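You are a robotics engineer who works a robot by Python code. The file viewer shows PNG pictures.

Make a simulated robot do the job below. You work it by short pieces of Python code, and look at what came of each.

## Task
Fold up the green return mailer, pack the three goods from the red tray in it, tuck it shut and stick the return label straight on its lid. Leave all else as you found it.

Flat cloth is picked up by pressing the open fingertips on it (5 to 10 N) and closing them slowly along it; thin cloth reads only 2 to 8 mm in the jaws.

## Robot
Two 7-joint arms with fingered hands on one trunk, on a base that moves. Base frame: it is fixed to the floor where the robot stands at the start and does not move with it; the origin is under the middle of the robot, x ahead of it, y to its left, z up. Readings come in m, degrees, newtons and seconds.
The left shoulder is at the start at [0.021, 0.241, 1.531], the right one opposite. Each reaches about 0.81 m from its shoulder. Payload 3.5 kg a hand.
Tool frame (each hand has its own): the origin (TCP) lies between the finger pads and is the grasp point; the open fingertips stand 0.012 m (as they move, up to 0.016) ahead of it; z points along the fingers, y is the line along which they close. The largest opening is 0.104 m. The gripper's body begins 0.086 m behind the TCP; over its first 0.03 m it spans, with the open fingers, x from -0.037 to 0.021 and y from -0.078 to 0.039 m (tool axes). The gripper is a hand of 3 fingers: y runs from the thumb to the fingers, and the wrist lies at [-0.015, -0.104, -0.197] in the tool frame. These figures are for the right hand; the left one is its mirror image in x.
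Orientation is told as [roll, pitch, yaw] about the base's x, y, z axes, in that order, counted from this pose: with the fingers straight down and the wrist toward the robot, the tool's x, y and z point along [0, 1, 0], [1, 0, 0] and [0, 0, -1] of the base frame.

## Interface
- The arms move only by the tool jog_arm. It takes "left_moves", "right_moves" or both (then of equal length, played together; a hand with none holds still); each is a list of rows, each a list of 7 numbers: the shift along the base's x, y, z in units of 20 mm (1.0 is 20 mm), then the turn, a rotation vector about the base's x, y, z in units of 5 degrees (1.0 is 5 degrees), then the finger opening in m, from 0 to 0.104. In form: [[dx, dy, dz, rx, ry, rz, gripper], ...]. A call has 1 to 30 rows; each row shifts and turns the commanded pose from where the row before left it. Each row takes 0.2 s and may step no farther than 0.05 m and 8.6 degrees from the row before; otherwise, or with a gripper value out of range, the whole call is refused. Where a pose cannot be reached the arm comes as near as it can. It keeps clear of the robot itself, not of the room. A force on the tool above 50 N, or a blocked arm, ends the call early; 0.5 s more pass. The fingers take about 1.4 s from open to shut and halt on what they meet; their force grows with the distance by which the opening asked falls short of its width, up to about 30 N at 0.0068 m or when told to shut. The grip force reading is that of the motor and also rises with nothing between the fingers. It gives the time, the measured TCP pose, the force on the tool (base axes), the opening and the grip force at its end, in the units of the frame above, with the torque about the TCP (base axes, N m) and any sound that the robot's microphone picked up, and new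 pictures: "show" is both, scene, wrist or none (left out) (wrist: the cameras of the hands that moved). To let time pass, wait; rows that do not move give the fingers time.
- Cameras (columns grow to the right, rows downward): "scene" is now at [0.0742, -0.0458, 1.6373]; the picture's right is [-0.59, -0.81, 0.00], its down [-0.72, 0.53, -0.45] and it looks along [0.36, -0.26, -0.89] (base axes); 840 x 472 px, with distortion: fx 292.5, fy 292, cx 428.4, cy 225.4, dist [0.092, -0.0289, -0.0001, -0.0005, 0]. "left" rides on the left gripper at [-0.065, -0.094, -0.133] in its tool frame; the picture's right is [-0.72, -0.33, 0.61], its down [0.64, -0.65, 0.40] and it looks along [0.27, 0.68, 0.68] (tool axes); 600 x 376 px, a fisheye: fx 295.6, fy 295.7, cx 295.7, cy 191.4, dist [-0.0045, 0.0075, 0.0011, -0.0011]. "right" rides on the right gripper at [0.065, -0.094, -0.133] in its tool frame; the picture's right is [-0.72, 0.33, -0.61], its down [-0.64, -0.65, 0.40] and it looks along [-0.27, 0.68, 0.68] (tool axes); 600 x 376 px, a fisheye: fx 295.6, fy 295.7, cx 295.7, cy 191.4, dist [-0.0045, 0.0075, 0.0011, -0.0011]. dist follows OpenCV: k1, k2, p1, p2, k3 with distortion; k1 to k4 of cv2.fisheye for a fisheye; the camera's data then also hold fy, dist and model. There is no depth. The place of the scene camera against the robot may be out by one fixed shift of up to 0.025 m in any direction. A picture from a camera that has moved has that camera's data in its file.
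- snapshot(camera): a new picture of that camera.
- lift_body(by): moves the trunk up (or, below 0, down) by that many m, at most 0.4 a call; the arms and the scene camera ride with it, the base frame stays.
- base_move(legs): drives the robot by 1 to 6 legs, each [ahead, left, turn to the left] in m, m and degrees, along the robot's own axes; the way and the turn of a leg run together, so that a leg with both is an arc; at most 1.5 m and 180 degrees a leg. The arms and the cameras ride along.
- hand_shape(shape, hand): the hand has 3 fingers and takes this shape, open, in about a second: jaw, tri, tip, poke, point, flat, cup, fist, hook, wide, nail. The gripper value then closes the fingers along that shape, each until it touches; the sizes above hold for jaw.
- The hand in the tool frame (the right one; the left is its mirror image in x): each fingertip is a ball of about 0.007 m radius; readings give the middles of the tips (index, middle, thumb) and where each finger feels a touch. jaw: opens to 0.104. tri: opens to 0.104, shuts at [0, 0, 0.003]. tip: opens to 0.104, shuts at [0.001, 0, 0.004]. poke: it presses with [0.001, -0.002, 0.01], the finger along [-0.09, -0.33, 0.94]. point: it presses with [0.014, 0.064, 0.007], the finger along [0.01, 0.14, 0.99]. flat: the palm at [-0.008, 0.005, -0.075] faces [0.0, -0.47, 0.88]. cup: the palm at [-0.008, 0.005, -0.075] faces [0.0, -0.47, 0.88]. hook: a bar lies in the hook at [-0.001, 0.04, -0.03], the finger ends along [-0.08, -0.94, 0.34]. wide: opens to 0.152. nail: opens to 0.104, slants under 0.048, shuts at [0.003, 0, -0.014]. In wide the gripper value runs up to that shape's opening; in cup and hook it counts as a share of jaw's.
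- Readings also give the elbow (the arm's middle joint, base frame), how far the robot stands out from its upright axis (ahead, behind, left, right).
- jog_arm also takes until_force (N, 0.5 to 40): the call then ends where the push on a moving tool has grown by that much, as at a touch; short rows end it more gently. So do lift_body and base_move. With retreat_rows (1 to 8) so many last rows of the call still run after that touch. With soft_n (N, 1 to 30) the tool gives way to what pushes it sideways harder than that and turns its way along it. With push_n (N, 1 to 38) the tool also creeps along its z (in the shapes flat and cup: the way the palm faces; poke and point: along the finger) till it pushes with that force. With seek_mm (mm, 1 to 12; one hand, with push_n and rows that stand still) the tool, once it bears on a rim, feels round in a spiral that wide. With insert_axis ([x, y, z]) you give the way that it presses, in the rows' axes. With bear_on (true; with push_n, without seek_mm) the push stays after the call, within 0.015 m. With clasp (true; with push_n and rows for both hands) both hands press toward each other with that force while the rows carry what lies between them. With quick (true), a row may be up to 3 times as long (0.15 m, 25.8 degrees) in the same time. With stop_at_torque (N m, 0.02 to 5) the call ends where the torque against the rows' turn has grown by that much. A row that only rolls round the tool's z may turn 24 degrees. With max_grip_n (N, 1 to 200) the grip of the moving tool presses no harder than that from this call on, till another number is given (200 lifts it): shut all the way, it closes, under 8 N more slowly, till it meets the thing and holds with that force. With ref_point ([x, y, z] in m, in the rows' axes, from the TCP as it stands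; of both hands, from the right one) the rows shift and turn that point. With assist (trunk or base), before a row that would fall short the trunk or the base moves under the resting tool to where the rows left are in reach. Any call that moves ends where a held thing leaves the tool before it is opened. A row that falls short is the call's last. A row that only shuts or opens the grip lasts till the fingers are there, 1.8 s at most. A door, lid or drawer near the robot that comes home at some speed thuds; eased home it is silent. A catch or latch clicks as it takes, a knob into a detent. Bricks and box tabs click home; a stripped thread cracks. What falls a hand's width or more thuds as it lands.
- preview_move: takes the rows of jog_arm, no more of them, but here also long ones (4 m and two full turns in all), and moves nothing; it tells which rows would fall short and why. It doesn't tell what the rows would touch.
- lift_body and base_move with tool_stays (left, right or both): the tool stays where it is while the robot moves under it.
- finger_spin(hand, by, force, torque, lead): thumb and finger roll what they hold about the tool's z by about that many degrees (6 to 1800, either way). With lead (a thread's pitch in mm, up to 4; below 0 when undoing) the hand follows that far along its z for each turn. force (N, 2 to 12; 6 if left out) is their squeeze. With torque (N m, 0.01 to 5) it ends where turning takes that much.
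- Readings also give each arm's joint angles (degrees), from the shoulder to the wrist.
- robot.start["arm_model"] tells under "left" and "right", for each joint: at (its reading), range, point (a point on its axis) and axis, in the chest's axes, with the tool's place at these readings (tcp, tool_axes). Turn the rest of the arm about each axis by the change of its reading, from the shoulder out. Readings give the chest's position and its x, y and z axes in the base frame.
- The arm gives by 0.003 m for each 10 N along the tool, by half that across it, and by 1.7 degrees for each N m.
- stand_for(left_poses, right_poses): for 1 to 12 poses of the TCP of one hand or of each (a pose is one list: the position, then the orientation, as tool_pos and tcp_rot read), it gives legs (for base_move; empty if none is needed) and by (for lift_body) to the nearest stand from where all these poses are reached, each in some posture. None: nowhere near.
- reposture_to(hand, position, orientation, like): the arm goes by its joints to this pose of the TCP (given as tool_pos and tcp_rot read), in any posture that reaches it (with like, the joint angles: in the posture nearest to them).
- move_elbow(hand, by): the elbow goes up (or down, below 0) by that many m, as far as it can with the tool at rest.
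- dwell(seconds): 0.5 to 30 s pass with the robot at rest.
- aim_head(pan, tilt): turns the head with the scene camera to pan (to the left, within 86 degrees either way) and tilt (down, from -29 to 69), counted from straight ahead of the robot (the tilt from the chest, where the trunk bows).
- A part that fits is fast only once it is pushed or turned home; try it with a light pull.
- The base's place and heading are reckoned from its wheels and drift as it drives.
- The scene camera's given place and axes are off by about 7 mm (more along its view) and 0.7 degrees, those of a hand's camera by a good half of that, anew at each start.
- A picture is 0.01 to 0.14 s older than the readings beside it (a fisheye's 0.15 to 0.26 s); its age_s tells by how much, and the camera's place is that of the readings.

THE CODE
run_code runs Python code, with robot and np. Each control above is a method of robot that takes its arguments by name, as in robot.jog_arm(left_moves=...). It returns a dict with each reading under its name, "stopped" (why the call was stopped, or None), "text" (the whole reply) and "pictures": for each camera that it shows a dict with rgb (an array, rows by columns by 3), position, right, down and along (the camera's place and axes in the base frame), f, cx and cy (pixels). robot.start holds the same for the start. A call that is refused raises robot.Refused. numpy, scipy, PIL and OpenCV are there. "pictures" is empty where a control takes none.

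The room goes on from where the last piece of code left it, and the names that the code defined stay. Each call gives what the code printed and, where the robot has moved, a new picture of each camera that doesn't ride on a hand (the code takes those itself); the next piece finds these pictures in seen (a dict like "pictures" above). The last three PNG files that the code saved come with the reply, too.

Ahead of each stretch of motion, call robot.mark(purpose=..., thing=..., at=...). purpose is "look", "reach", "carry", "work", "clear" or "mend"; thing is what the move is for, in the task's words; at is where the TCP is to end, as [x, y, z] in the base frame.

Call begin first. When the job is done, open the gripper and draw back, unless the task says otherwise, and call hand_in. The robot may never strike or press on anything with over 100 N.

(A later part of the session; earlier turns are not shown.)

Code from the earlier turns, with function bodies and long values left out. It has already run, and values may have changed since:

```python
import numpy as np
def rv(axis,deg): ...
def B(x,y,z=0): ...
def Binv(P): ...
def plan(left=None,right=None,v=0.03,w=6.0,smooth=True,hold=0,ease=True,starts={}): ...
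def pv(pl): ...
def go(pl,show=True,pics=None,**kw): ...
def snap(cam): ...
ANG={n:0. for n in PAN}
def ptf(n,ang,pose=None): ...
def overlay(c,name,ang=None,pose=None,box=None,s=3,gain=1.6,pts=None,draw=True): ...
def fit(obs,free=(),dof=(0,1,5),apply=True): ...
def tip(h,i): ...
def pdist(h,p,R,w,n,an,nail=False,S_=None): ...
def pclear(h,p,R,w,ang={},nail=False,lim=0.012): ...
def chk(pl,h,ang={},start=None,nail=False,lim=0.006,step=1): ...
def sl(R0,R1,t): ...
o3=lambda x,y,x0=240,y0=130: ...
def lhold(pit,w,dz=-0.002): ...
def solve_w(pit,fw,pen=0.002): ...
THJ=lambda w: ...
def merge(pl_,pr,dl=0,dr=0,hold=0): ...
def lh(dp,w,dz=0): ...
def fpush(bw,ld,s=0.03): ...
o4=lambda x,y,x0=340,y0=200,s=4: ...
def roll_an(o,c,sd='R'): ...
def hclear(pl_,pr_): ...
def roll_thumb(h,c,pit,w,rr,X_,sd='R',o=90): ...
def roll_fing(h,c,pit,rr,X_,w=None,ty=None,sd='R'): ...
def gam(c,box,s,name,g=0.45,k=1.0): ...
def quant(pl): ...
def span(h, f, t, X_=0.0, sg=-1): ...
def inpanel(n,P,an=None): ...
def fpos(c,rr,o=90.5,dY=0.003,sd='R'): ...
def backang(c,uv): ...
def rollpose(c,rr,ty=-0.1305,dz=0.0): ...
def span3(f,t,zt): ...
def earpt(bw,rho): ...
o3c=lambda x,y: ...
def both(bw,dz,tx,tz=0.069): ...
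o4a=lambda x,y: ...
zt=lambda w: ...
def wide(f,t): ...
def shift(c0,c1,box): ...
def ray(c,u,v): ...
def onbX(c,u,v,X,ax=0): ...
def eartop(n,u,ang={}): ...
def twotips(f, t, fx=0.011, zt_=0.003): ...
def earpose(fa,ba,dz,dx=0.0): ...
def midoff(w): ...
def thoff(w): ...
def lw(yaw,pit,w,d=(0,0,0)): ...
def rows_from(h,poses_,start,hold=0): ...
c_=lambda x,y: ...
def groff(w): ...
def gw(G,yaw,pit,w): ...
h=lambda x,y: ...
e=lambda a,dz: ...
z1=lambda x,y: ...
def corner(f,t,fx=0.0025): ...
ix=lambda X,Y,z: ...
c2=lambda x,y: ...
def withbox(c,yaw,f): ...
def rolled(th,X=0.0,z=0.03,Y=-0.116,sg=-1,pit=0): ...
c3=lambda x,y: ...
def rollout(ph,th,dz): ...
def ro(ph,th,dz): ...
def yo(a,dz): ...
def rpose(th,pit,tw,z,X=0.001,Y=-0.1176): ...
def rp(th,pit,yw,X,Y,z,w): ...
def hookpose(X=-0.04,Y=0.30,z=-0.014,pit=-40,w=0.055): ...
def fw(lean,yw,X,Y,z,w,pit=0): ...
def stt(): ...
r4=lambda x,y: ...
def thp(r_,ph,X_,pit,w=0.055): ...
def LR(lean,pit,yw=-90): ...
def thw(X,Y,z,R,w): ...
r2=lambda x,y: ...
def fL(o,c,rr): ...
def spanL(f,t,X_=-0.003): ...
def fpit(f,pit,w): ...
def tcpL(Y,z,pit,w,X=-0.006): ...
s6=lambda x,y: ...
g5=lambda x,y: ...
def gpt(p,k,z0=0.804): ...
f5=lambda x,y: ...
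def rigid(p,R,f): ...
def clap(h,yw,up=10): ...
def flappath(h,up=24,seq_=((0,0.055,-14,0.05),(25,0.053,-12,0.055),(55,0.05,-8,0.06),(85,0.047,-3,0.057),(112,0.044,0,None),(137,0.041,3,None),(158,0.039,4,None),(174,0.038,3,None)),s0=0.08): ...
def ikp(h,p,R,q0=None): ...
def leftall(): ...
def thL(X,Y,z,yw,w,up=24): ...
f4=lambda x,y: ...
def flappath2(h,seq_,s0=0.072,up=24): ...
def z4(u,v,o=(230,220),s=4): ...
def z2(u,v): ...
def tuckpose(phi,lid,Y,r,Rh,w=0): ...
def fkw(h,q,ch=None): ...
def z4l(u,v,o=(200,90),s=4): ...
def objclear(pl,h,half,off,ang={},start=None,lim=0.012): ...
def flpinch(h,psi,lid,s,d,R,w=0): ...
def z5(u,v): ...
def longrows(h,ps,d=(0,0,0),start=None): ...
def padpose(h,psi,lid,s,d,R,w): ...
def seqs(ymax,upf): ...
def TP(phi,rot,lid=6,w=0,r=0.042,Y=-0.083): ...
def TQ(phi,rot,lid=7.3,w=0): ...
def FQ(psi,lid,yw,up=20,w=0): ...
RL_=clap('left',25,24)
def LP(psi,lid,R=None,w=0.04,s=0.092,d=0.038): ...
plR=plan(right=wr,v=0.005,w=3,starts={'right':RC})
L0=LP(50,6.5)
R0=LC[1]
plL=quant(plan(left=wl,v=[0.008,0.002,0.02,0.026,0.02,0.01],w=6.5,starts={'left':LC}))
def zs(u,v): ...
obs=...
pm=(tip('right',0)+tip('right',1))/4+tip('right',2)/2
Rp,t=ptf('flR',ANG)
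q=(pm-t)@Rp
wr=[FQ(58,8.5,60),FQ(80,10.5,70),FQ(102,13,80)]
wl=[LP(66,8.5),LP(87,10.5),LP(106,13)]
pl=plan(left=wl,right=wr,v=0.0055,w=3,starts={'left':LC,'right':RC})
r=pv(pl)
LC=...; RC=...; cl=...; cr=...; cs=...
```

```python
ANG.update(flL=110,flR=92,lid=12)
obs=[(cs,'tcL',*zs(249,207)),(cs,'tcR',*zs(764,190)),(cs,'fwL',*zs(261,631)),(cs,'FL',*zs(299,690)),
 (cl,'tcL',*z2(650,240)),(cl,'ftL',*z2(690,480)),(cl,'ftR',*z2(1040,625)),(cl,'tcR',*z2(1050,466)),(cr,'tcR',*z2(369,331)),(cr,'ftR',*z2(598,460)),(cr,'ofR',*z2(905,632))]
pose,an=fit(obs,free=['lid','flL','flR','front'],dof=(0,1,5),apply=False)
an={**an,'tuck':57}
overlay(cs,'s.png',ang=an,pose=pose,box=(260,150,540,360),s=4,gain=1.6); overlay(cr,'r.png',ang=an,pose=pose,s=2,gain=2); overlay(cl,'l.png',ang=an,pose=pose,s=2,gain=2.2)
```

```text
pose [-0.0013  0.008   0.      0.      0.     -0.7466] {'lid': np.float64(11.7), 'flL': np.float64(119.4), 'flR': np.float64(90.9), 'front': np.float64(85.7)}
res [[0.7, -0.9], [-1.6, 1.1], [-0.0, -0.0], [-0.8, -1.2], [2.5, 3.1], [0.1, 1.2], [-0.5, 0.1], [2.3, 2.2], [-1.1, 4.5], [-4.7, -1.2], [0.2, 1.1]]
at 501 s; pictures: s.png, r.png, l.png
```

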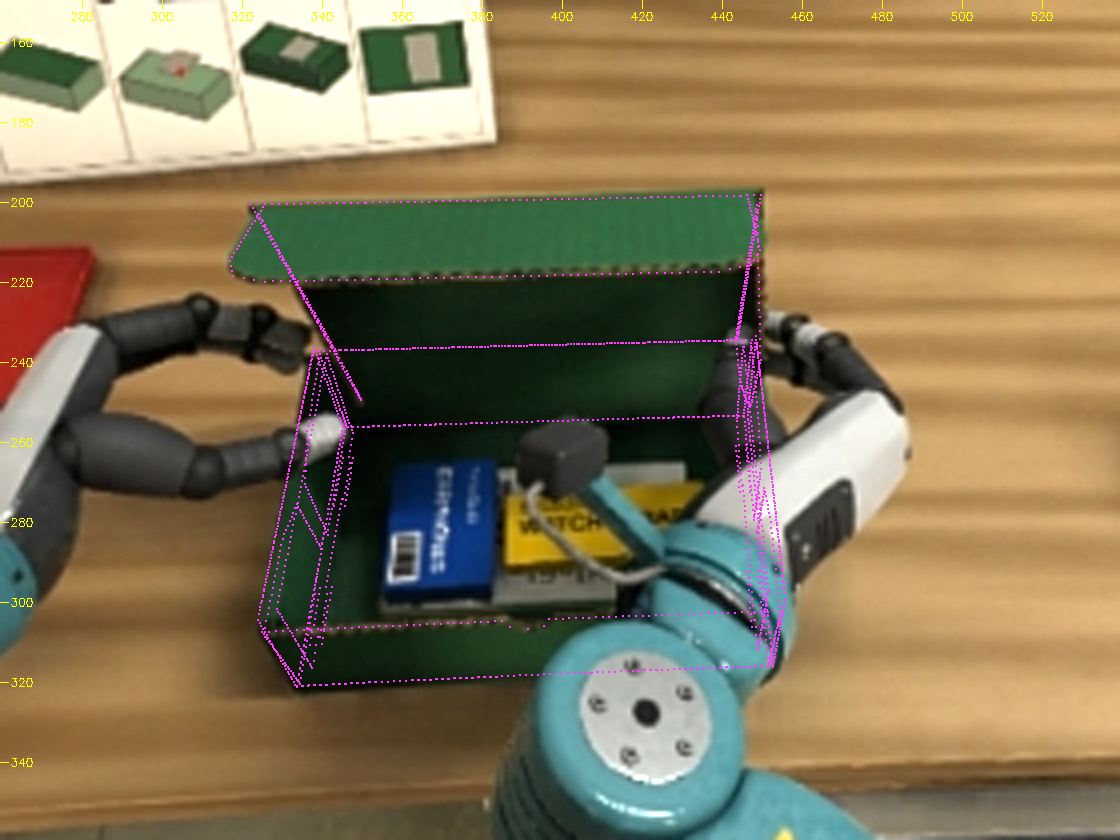

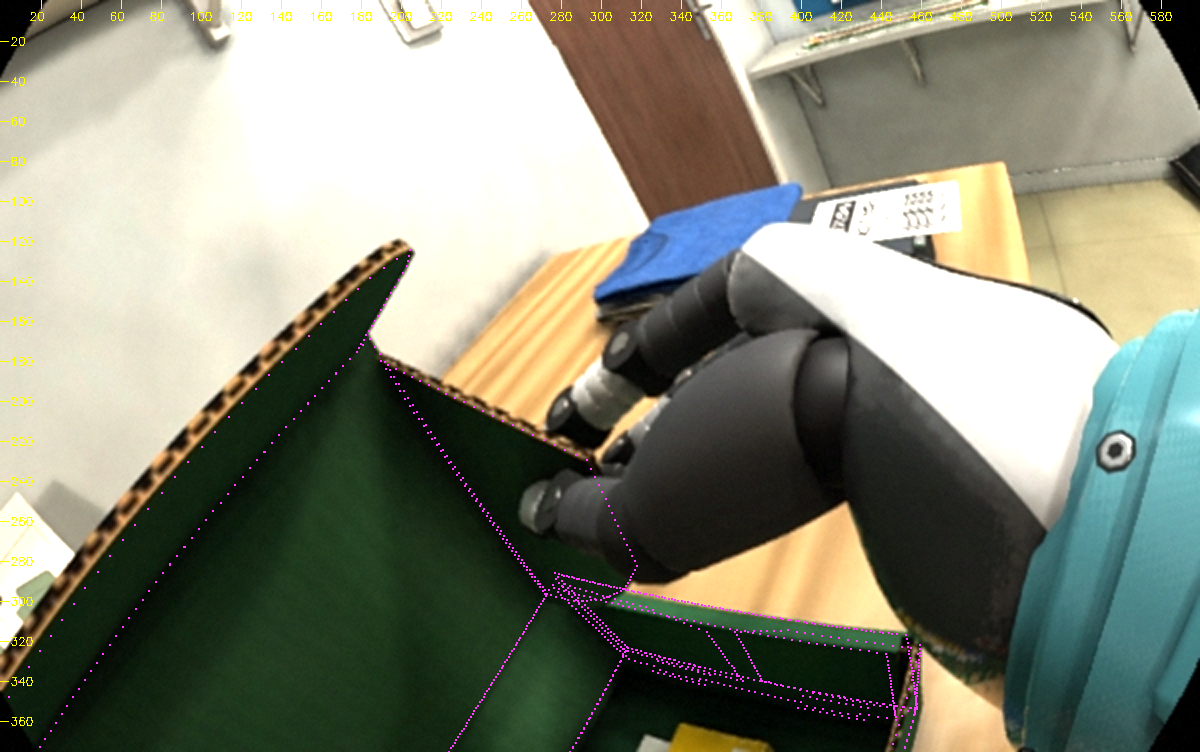

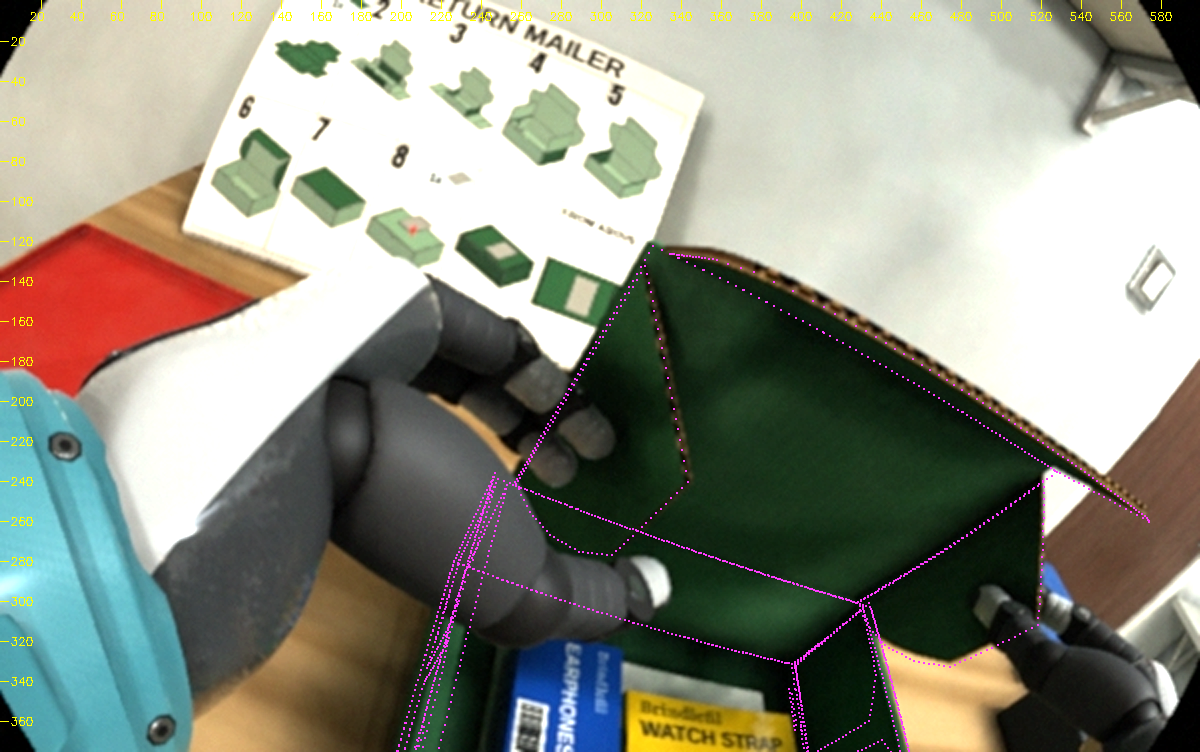

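```python
fit(obs,free=['lid','flL','flR','front'],dof=(0,1,5),apply=True); ANG['tuck']=57
Yb=B(0,1,0)-B(0,0,0); Xb=B(1,0,0)-B(0,0,0)
def lidrot(P,a,turn=False):
    Rp,t=ptf('lid',ANG); h0=t+Rp@np.array([0.155,0,0]); Q=rv(Yb,-a)
    return (h0+Q@(P[0]-h0),(Q@P[1] if turn else P[1]),P[2])
LB0=LC; 
print(np.round(Binv(RC[0]),4),[np.round(Binv(FQ(p_,13,80)[0]),4) for p_ in (94,101)])
wr=[FQ(101,17,80)]; wl=[lidrot(LB0,4)]
pl=plan(left=wl,right=wr,v=0.004,w=3,starts={'left':LC,'right':RC}); r=pv(pl)
if 'every row' in r['text']:
    go(pl); LC=wl[-1]; RC=wr[-1]; stt()
    cs=snap('scene'); cr=snap('right'); cl=snap('left')
    an={'flR':98,'flL':119,'lid':16}
    overlay(cs,'s.png',ang=an,box=(260,150,540,360),s=4,gain=1.6); overlay(cr,'r.png',ang=an,s=2,gain=2); overlay(cl,'l.png',ang=an,s=2,gain=2.2)
```

```text
pose [-0.0013  0.008   0.      0.      0.     -0.7466] {'lid': np.float64(11.7), 'flL': np.float64(119.4), 'flR': np.float64(90.9), 'front': np.float64(85.7)}
res [[0.7, -0.9], [-1.6, 1.1], [-0.0, -0.0], [-0.8, -1.2], [2.5, 3.1], [0.1, 1.2], [-0.5, 0.1], [2.3, 2.2], [-1.1, 4.5], [-4.7, -1.2], [0.2, 1.1]]
{'c': array([ 0.5545, -0.0044,  0.8033]), 'yaw': np.float64(-1.4989191712044858)}
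[ 0.0088 -0.1098  0.1604] [array([ 0.0053, -0.1085,  0.1603]), array([ 0.0059, -0.1027,  0.1604])]
5 rows: every row is in reach
left fingertips at the last pose, as now bent (base frame): [[0.566, 0.096, 0.961], [0.565, 0.103, 0.945], [0.517, 0.077, 0.955]]
right fingertips at the last pose, as now bent (base frame): [[0.557, -0.112, 0.964], [0.55, -0.111, 0.947], [0.553, -0.1, 0.959]]
stopped: None | t 502.8
left pos [0.5405, 0.0915, 0.9568] box [-0.0165  0.0955  0.1535] rot [-66.3, 0.1, 24.1] F [0.3, 1.9, -0.1] T [0.02, 0.02, 0.0] w 0.0406 gf 0.1 q [-3.8, 19.6, -14.5, 109.6, 31.6, -26.4, 59.9]
right pos [0.5518, -0.1075, 0.9605] box [-0.     -0.1031  0.1572] rot [70.6, 0.1, -81.7] F [0.0, -4.2, 3.5] T [0.01, -0.04, -0.09] w 0.0012 gf 24.7 q [9.6, -1.3, -48.7, 92.0, -69.4, -81.8, 158.5]
  > left_touch: [[-0.0097, 0.0277, 0.0123], -, -]
  > right_touch: [[0.0078, 0.0013, 0.0037], [-0.0086, -0.0005, 0.004], [-0.0003, -0.0021, 0.0011]]
  > left joints allow a turn about the tool's z of: [320.0, -150.0]
  > right joints allow a turn about the tool's z of: [0.0, -360.0]
FL [ 0.3  1.9 -0.1] FR [ 0.1 -4.2  3.5] L [[0.01, 0.1022, 0.1575], [0.0069, 0.1084, 0.1414], [-0.0405, 0.0812, 0.1523]] R [[0.0063, -0.1071, 0.1623], [0.0002, -0.1085, 0.1471], [0.0004, -0.096, 0.1565]]
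at 503 s; pictures: scene, s.png, r.png, l.png
```

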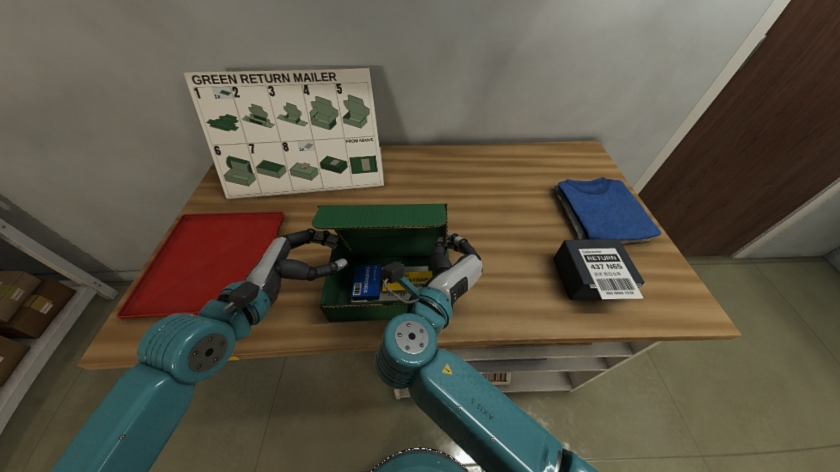

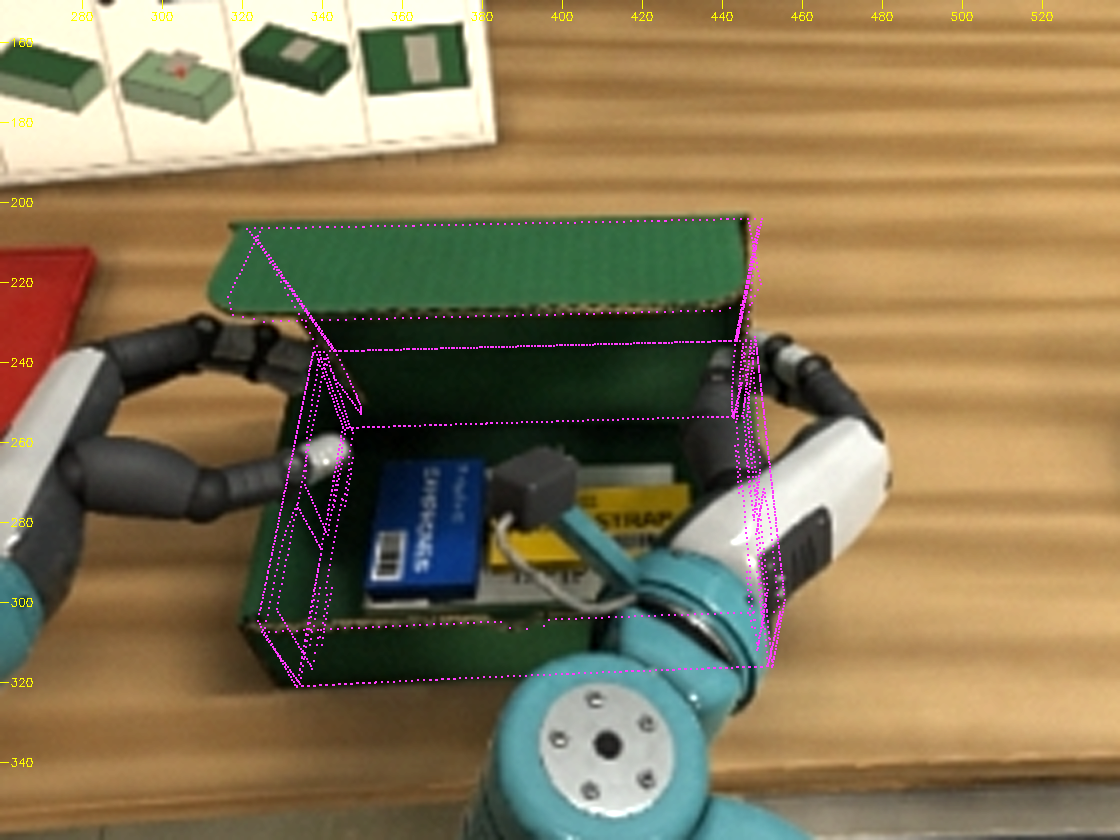

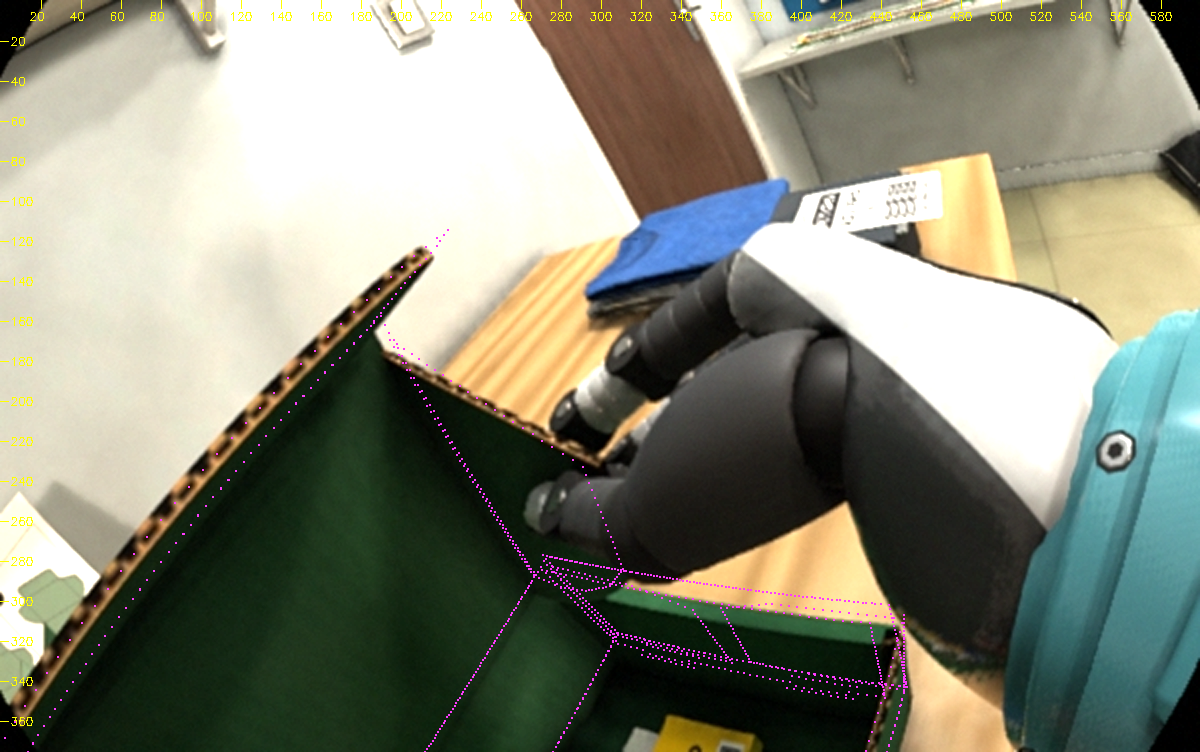

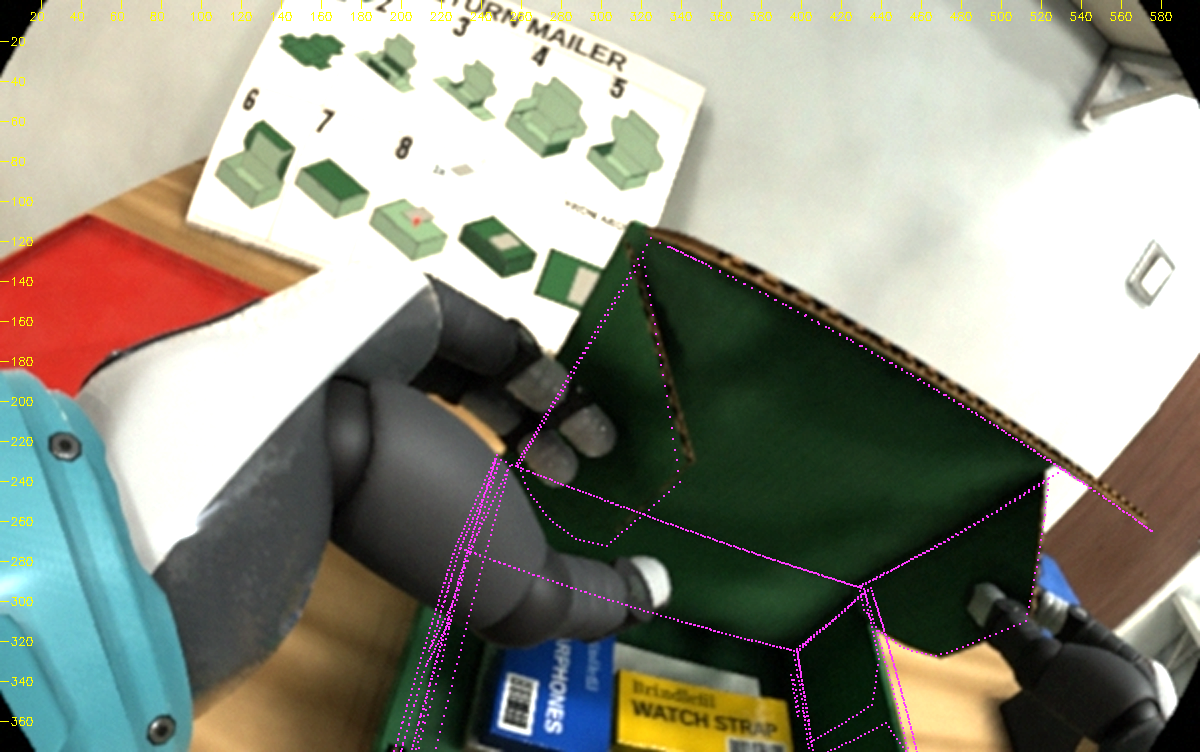

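```python
ANG.update(flL=125,flR=92,lid=16)
obs=[(cs,'tcL',*zs(229,225)),(cs,'tcR',*zs(750,215)),(cs,'fwL',*zs(243,623)),(cs,'FL',*zs(280,687)),
 (cl,'tcL',*z2(633,223)),(cl,'ftL',*z2(692,461)),(cl,'ftR',*z2(1033,621)),(cl,'tcR',*z2(1047,464)),(cr,'tcR',*z2(373,332)),(cr,'ftR',*z2(602,464)),(cr,'ofR',*z2(897,626))]
pose,an=fit(obs,free=['lid','flL','flR','front'],dof=(0,1,5),apply=True)
Yb=B(0,1,0)-B(0,0,0); Xb=B(1,0,0)-B(0,0,0); stt()
pm=(tip('right',0)+tip('right',1))/4+tip('right',2)/2
Rp,t=ptf('flR',ANG); q=(pm-t)@Rp; print('pinch s,d,n',np.round([q[0]-0.155,-q[1]-0.11,q[2]],4))
Rp,t=ptf('flL',ANG); print([np.round((tip('left',i)-t)@Rp-[0.155,0.11,0],4) for i in range(3)])
gam(cr,(220,240,400,376),7,'r.png',g=0.5,k=2.5)
gam(cl,(380,230,560,376),7,'l.png',g=0.5,k=2.5)
```

```text
pose [-0.0025  0.0076  0.      0.      0.     -0.9954] {'lid': np.float64(15.1), 'flL': np.float64(129.2), 'flR': np.float64(91.3), 'front': np.float64(89.4)}
res [[0.8, -0.3], [-1.7, 1.3], [-0.1, -0.0], [-0.6, 0.0], [0.2, 1.3], [0.2, 0.7], [-0.6, 2.4], [4.9, 0.7], [-4.7, -0.9], [-5.1, -1.0], [-0.5, 1.9]]
{'c': array([0.5522, 0.0033, 0.8033]), 'yaw': np.float64(-2.4943603207811296)}
FL [ 0.2  1.9 -0.1] FR [ 0.2 -4.2  3.5] L [[0.0109, 0.0947, 0.1575], [0.0076, 0.1009, 0.1414], [-0.0393, 0.0729, 0.1523]] R [[0.0108, -0.1145, 0.1623], [0.0047, -0.1161, 0.1471], [0.0047, -0.1036, 0.1565]]
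pinch s,d,n [ 0.0957  0.0462 -0.0005]
[array([ 0.0962,  0.0416, -0.0142]), array([ 0.0816,  0.0436, -0.0238]), array([ 0.1051,  0.0939, -0.0286])]
at 503 s; pictures: r.png, l.png
```

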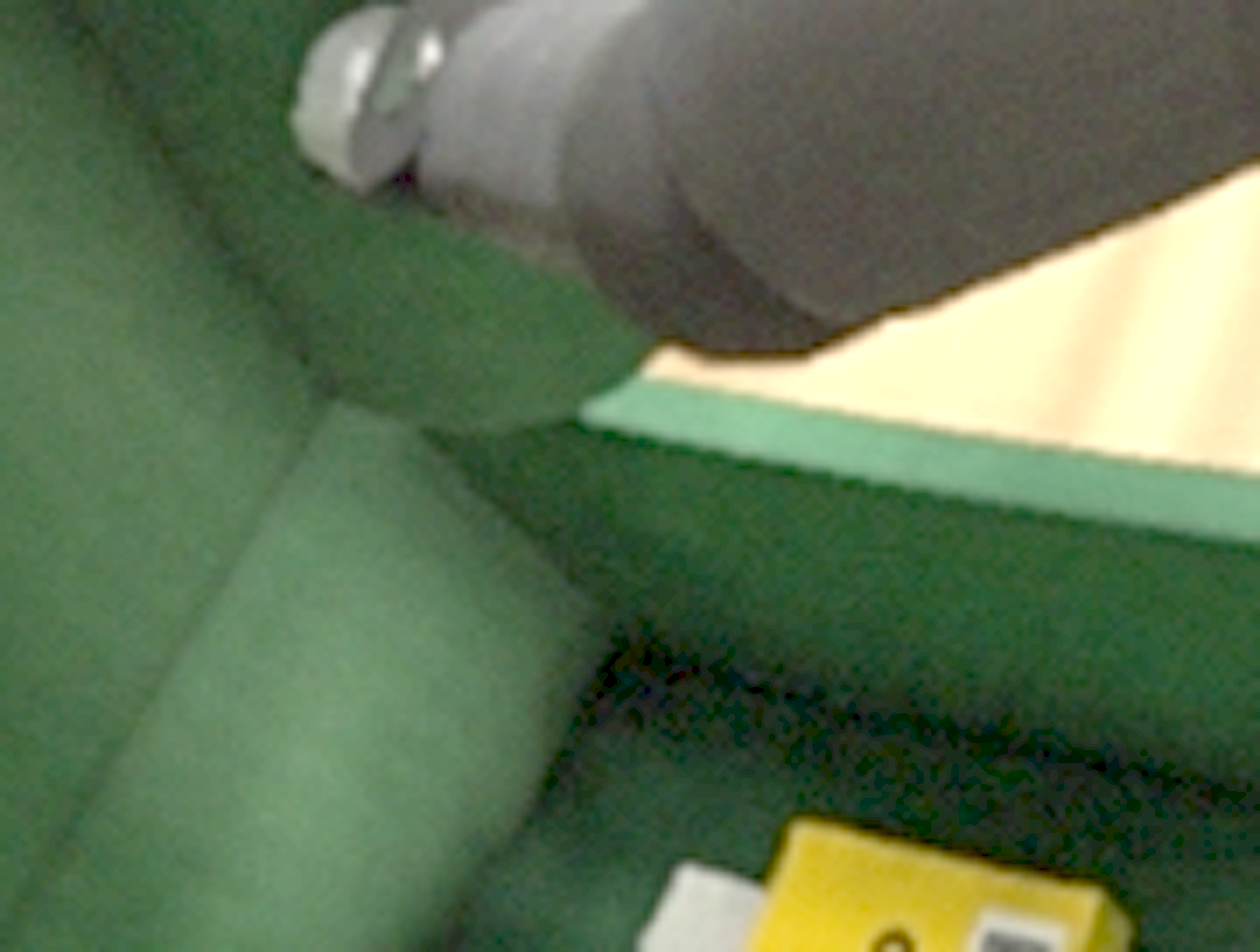

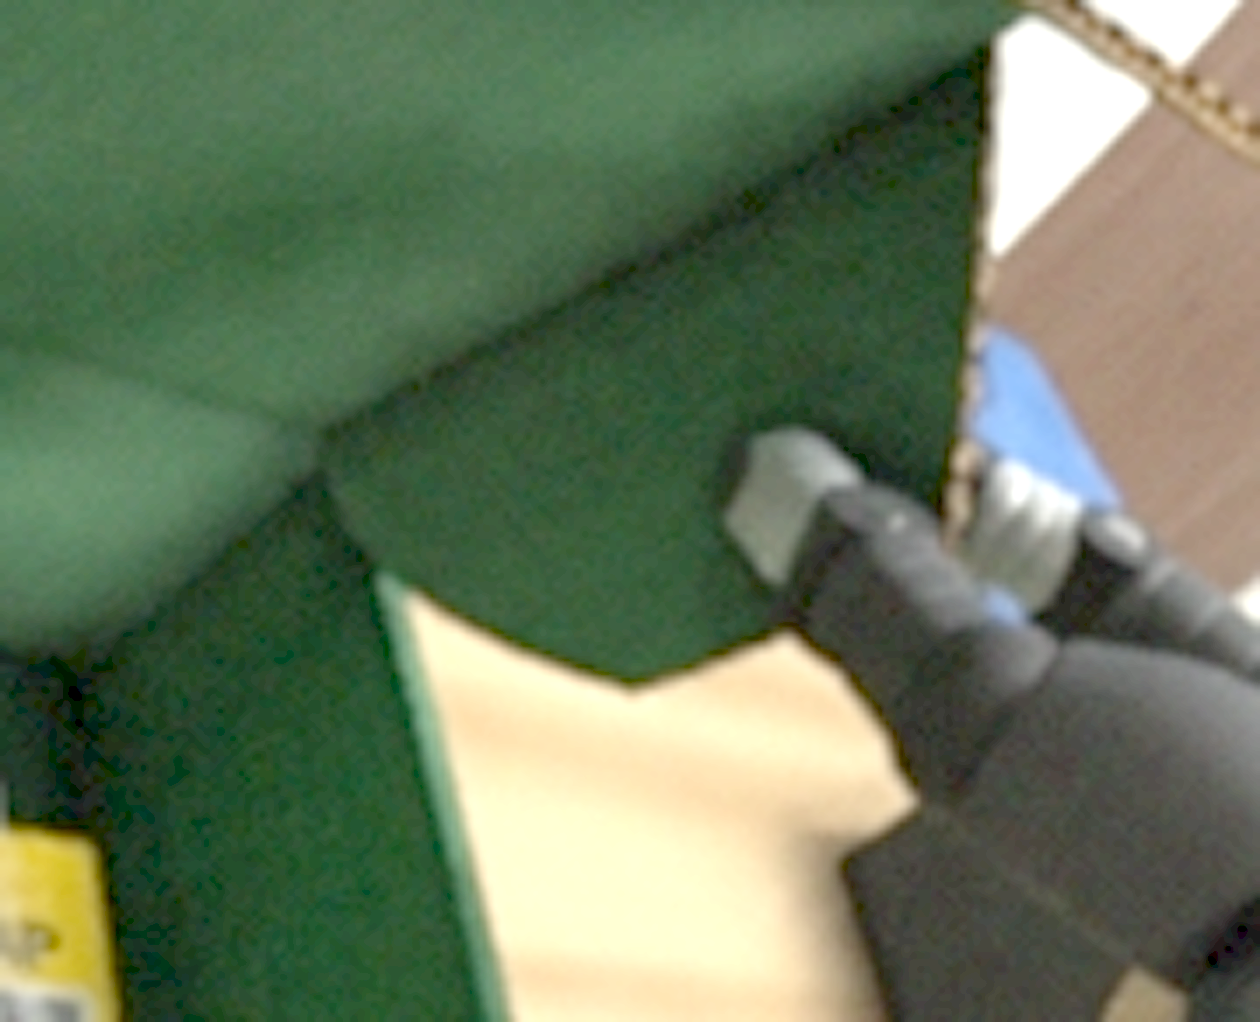

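```python
FS,FD=0.0962,0.0468
LB0=LC
wr=[FQ(97,18,79),FQ(97,25,79,19),FQ(97,33,79,17)]
wl=[lidrot(LB0,2),lidrot(LB0,9),lidrot(LB0,17)]
r=robot.preview_move(left_moves=longrows('left',wl+[lidrot(LB0,29)]),right_moves=longrows('right',wr+[FQ(94,45,79,14)])); print(r['text'].split('\nleft fingertips')[0])
print(np.round(Binv(RC[0]),4),np.round(Binv(wr[0][0]),4))
pl=plan(left=wl,right=wr,v=0.004,w=3,starts={'left':LC,'right':RC}); r=pv(pl)
if 'every row' in r['text']:
    r=go(pl,max_grip_n=12,until_force=7); stt()
    if not r['stopped']: LC=wl[-1]; RC=wr[-1]
    cs=snap('scene'); cr=snap('right'); cl=snap('left')
    an={'flR':95,'flL':128,'lid':31}
    overlay(cs,'s.png',ang=an,box=(260,150,540,360),s=4,gain=1.6); overlay(cr,'r.png',ang=an,s=2,gain=2); overlay(cl,'l.png',ang=an,s=2,gain=2.2)
```

```text
right hand would fall short: row 4 (row 4: joint 7 at its end (1 is at the shoulder); short by 0.006 m and 1.0 degrees; another posture of the arm reaches the last pose; with assist the robot looks for a place from which the rows are in reach)
[ 0.0047 -0.1103  0.1554] [-0.001  -0.1061  0.1533]
11 rows: every row is in reach
left fingertips at the last pose, as now bent (base frame): [[0.549, 0.098, 0.931], [0.547, 0.104, 0.915], [0.498, 0.078, 0.925]]
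right fingertips at the last pose, as now bent (base frame): [[0.535, -0.106, 0.94], [0.529, -0.107, 0.924], [0.53, -0.094, 0.935]]
stopped: None | t 505.5
left pos [0.5221, 0.0933, 0.9286] box [-0.034   0.0886  0.1253] rot [-66.3, 0.0, 24.1] F [-0.9, 1.1, 0.4] T [-0.03, -0.03, 0.09] w 0.0414 gf 0.0 q [-6.9, 21.1, -16.3, 106.6, 33.1, -19.6, 57.9]
right pos [0.5272, -0.1024, 0.9372] box [-0.0204 -0.1066  0.1339] rot [73.4, 0.4, -81.8] F [-1.2, -2.6, 3.7] T [-0.01, -0.09, -0.08] w 0.0012 gf 11.6 q [6.7, -0.8, -51.2, 88.1, -74.4, -81.7, 167.3]
  > left_touch: [[-0.0095, 0.0276, 0.0111], -, -]
  > right_touch: [[0.0061, 0.001, 0.0052], [-0.0109, 0.0005, 0.0039], [-0.0006, -0.0031, 0.0006]]
  > left joints allow a turn about the tool's z of: [310.0, -70.0]
  > right joints allow a turn about the tool's z of: [10.0, -170.0]
FL [-0.9  1.1  0.4] FR [-1.1 -2.6  3.7] L [[-0.0077, 0.0967, 0.129], [-0.0108, 0.1019, 0.1133], [-0.0577, 0.0739, 0.124]] R [[-0.014, -0.1116, 0.1387], [-0.0202, -0.1117, 0.1226], [-0.0202, -0.0987, 0.1333]]
at 505 s; pictures: scene, s.png, r.png, l.png
```

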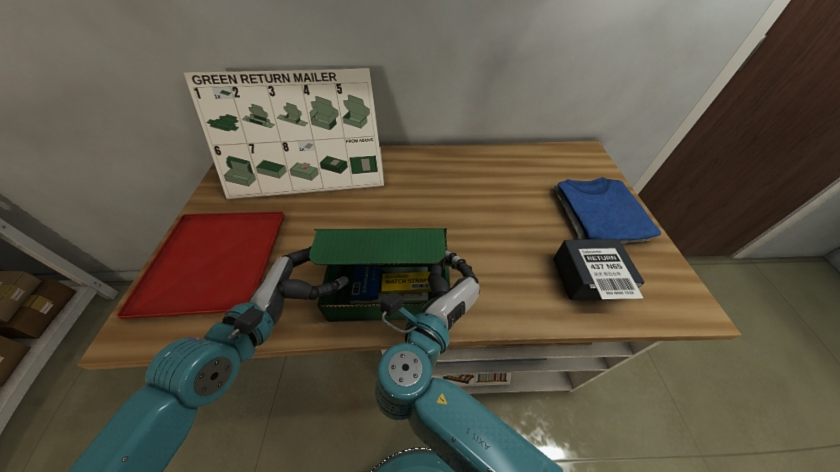

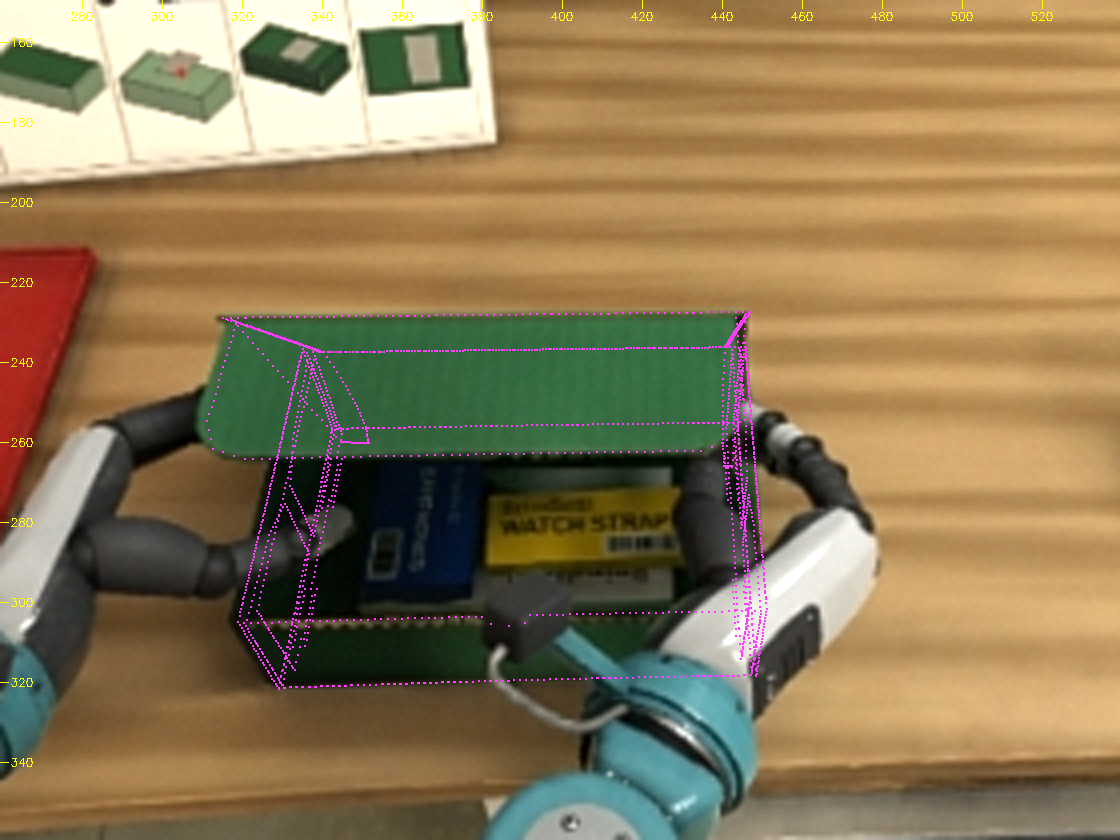

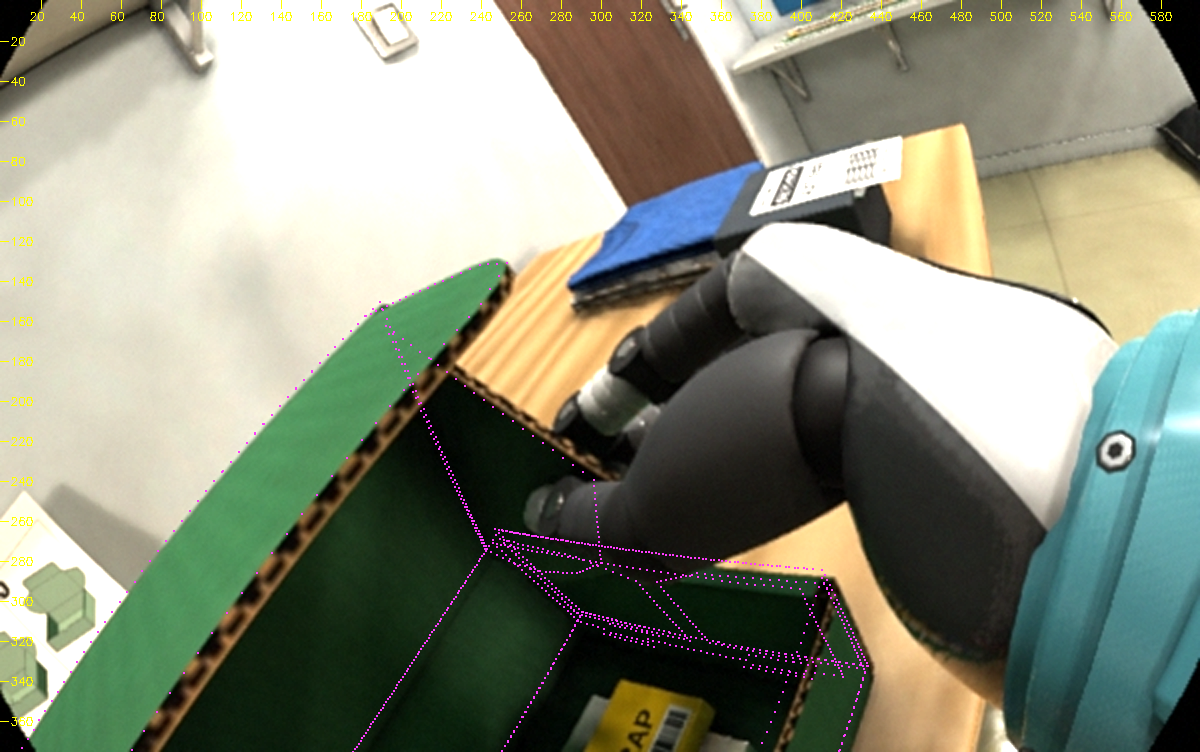

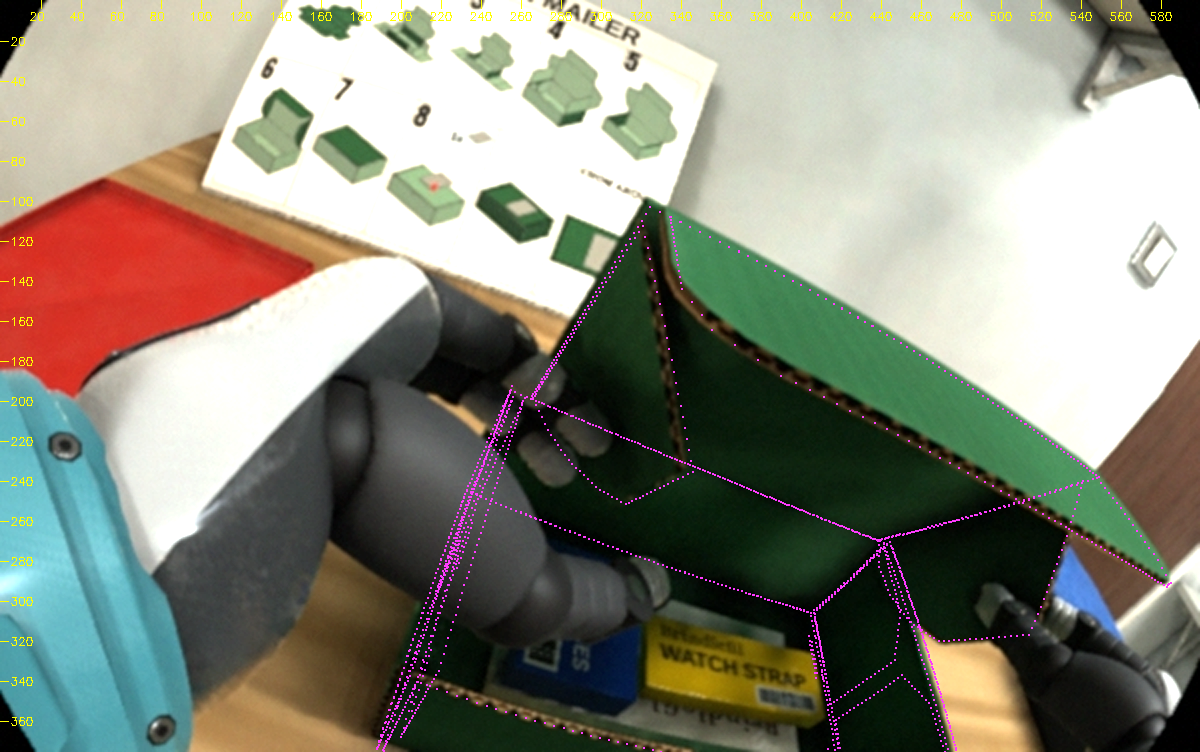

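```python
ANG.update(flL=126,flR=95,lid=31)
obs=[(cs,'tcL',*zs(219,318)),(cs,'tcR',*zs(750,313)),(cs,'fwL',*zs(235,620)),(cs,'FL',*zs(276,687)),
 (cl,'tcL',*z2(647,198)),(cl,'ftL',*z2(683,468)),(cl,'ftR',*z2(1034,633)),(cl,'tcR',*z2(1101,476)),(cr,'tcR',*z2(383,304)),(cr,'fwR',*z2(830,579)),(cr,'FR',*z2(873,668))]
pose,an=fit(obs,free=['lid','flL','flR','front'],dof=(0,1,5),apply=True)
Yb=B(0,1,0)-B(0,0,0); Xb=B(1,0,0)-B(0,0,0)
def facepose(h,pan,an,u,Y,R,w=0,gap=0.0):
    an={**ANG,**an}; Rp,t=ptf(pan,an); x0=0.155 if pan=='lid' else 0.305
    p=t+Rp@np.array([x0+u,Y,-0.0025-0.02])-R@np.array([0,0,0.003])
    for _ in range(6):
        dd=pdist(h,p,R,w,pan,an)[36:].min()-gap; p=p+Rp[:,2]*dd
    return p,R,w
def RLid(roll): return rv(Yb,roll)@clap('left',0,52)
an45={'lid':45,'flL':90,'flR':90}
Lc=facepose('left','lid',an45,0.07,0.06,RLid(42))
print(np.round(Binv(Lc[0]),3),pclear('left',*Lc,an45,lim=0.015),ikp('left',Lc[0],Lc[1]))
for ld,ro in ((55,38),(65,30),(75,22),(89,10)):
    P=facepose('left','lid',{'lid':ld},0.07,0.06,RLid(ro)); print(ld,np.round(Binv(P[0]),3),pclear('left',*P,{'lid':ld,'flL':90,'flR':90,'tuck':100},lim=0.015),ikp('left',P[0],P[1]))
wr=[FQ(95,39,76,17),FQ(90,46,72,17)]
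LB1=LC; print(np.round(Binv(LC[0]),4),np.round(Binv(RC[0]),4),[np.round(Binv(x[0]),4) for x in wr],pclear('right',*wr[-1],an45,lim=0.02))
wl=[(B(-0.036,0.098,0.122),LC[1],0.04),(B(-0.037,0.118,0.121),LC[1],0.04)]
wl2=[(B(-0.03,0.152,0.128),LC[1],0.03),(B(0.025,0.152,0.165),sl(LC[1],Lc[1],0.5),0.005),(Lc[0]+B(0.016,0.02,0.018)-B(0,0,0),Lc[1],0.0),(Lc[0]+B(0.004,0,0.004)-B(0,0,0),Lc[1],0.0)]
pl1=plan(left=wl,right=wr,v=0.005,w=2,starts={'left':LC,'right':RC}); pv(pl1)
pl2=quant(plan(left=wl2,v=[0.014,0.02,0.018,0.009],w=6,starts={'left':wl[-1]})); chk(pl2,'left',an45,wl[-1],lim=0.01)
r=robot.preview_move(left_moves=longrows('left',wl+wl2),right_moves=longrows('right',wr+[wr[-1]]*4)); print(r['text'].split('\nleft fingertips')[0])
```

```text
pose [-0.0016  0.0008  0.      0.      0.     -0.8767] {'lid': np.float64(30.2), 'flL': np.float64(125.0), 'flR': np.float64(95.0), 'front': np.float64(89.4)}
res [[1.0, -1.5], [-1.2, -0.2], [0.9, 0.5], [-0.5, -0.2], [2.4, 1.7], [0.2, 1.0], [-0.5, 2.1], [-0.7, -0.4], [-4.1, -1.5], [-0.2, 2.6], [-0.3, 1.2]]
{'c': array([0.5507, 0.0041, 0.8033]), 'yaw': np.float64(-3.3710126790050463)}
[0.04  0.062 0.138] {'lid': (-0.0, 60)} ([50, 10, -25, 55, 54, -89, 36], np.float64(0.0))
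55 [0.03  0.062 0.131] {'lid': (-0.0, 60)} ([45, 13, -27, 64, 55, -86, 38], np.float64(0.0))
65 [0.021 0.062 0.123] {'lid': (0.0, 60)} ([39, 18, -29, 75, 55, -78, 40], np.float64(0.0))
75 [0.014 0.062 0.112] {'lid': (-0.0, 60)} ([33, 21, -29, 83, 53, -71, 39], np.float64(0.0))
89 [0.008 0.062 0.096] {'lid': (-0.0, 60)} ([25, 25, -31, 90, 49, -56, 36], np.float64(0.0))
[-0.0324  0.0854  0.1238] [-0.0149 -0.1071  0.1311] [array([-0.0233, -0.1079,  0.121 ]), array([-0.0278, -0.1121,  0.1087])] {'feR': (0.0198, 60), 'outR': (0.013, 60), 'topR': (0.0102, 60), 'inR': (0.0132, 60), 'flR': (-0.0029, 40)}
8 rows: every row is in reach
left fingertips at the last pose, as now bent (base frame): [[0.546, 0.132, 0.927], [0.544, 0.137, 0.912], [0.495, 0.111, 0.923]]
right fingertips at the last pose, as now bent (base frame): [[0.522, -0.11, 0.917], [0.516, -0.111, 0.901], [0.515, -0.098, 0.912]]
   0 [-0.037  0.127  0.122] 0.04 {'flL': (0.0017, 40)}
   16 [0.044 0.062 0.142] 0.0 {'lid': (0.0057, 60)}
every row is in reach
at 505 s; pictures: scene
```

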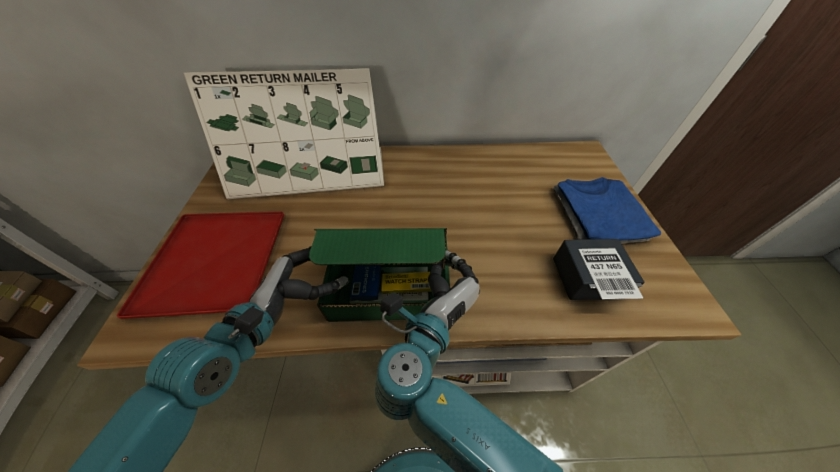

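```python
r=go(pl1,until_force=7); stt()
if not r['stopped']: LC=wl[-1]; RC=wr[-1]
cs=snap('scene'); cr=snap('right'); cl=snap('left')
an={'flR':90,'flL':90,'lid':44}
overlay(cs,'s.png',ang=an,box=(260,150,540,360),s=4,gain=1.6); overlay(cr,'r.png',ang=an,s=2,gain=2); overlay(cl,'l.png',ang=an,s=2,gain=2.2)
```

```text
stopped: None | t 507.6
left pos [0.5184, 0.1243, 0.9244] box [-0.0393  0.1181  0.1211] rot [-66.3, 0.0, 24.0] F [0.6, -0.6, -0.2] T [0.0, -0.02, -0.04] w 0.0399 gf 0.0 q [-7.4, 28.4, -16.8, 105.9, 39.0, -15.5, 58.4]
right pos [0.5161, -0.1057, 0.9156] box [-0.0281 -0.1117  0.1123] rot [73.3, 0.3, -75.5] F [1.4, -0.8, 3.0] T [0.0, -0.13, -0.09] w 0.0008 gf 11.9 q [4.3, 4.6, -52.8, 90.0, -73.5, -76.0, 170.0]
  > right_touch: [[0.0057, 0.0012, 0.0052], [-0.0111, 0.0003, 0.005], [-0.001, -0.0034, 0.002]]
  > left joints allow a turn about the tool's z of: [310.0, -160.0]
  > right joints allow a turn about the tool's z of: [20.0, -240.0]
FL [ 0.6 -0.6 -0.2] FR [ 1.4 -0.7  3. ] L [[-0.0126, 0.1252, 0.1256], [-0.0163, 0.1317, 0.1091], [-0.0628, 0.103, 0.1198]] R [[-0.0211, -0.1157, 0.1171], [-0.0256, -0.1162, 0.1004], [-0.0291, -0.1035, 0.1113]]
at 508 s; pictures: scene, s.png, r.png, l.png
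```

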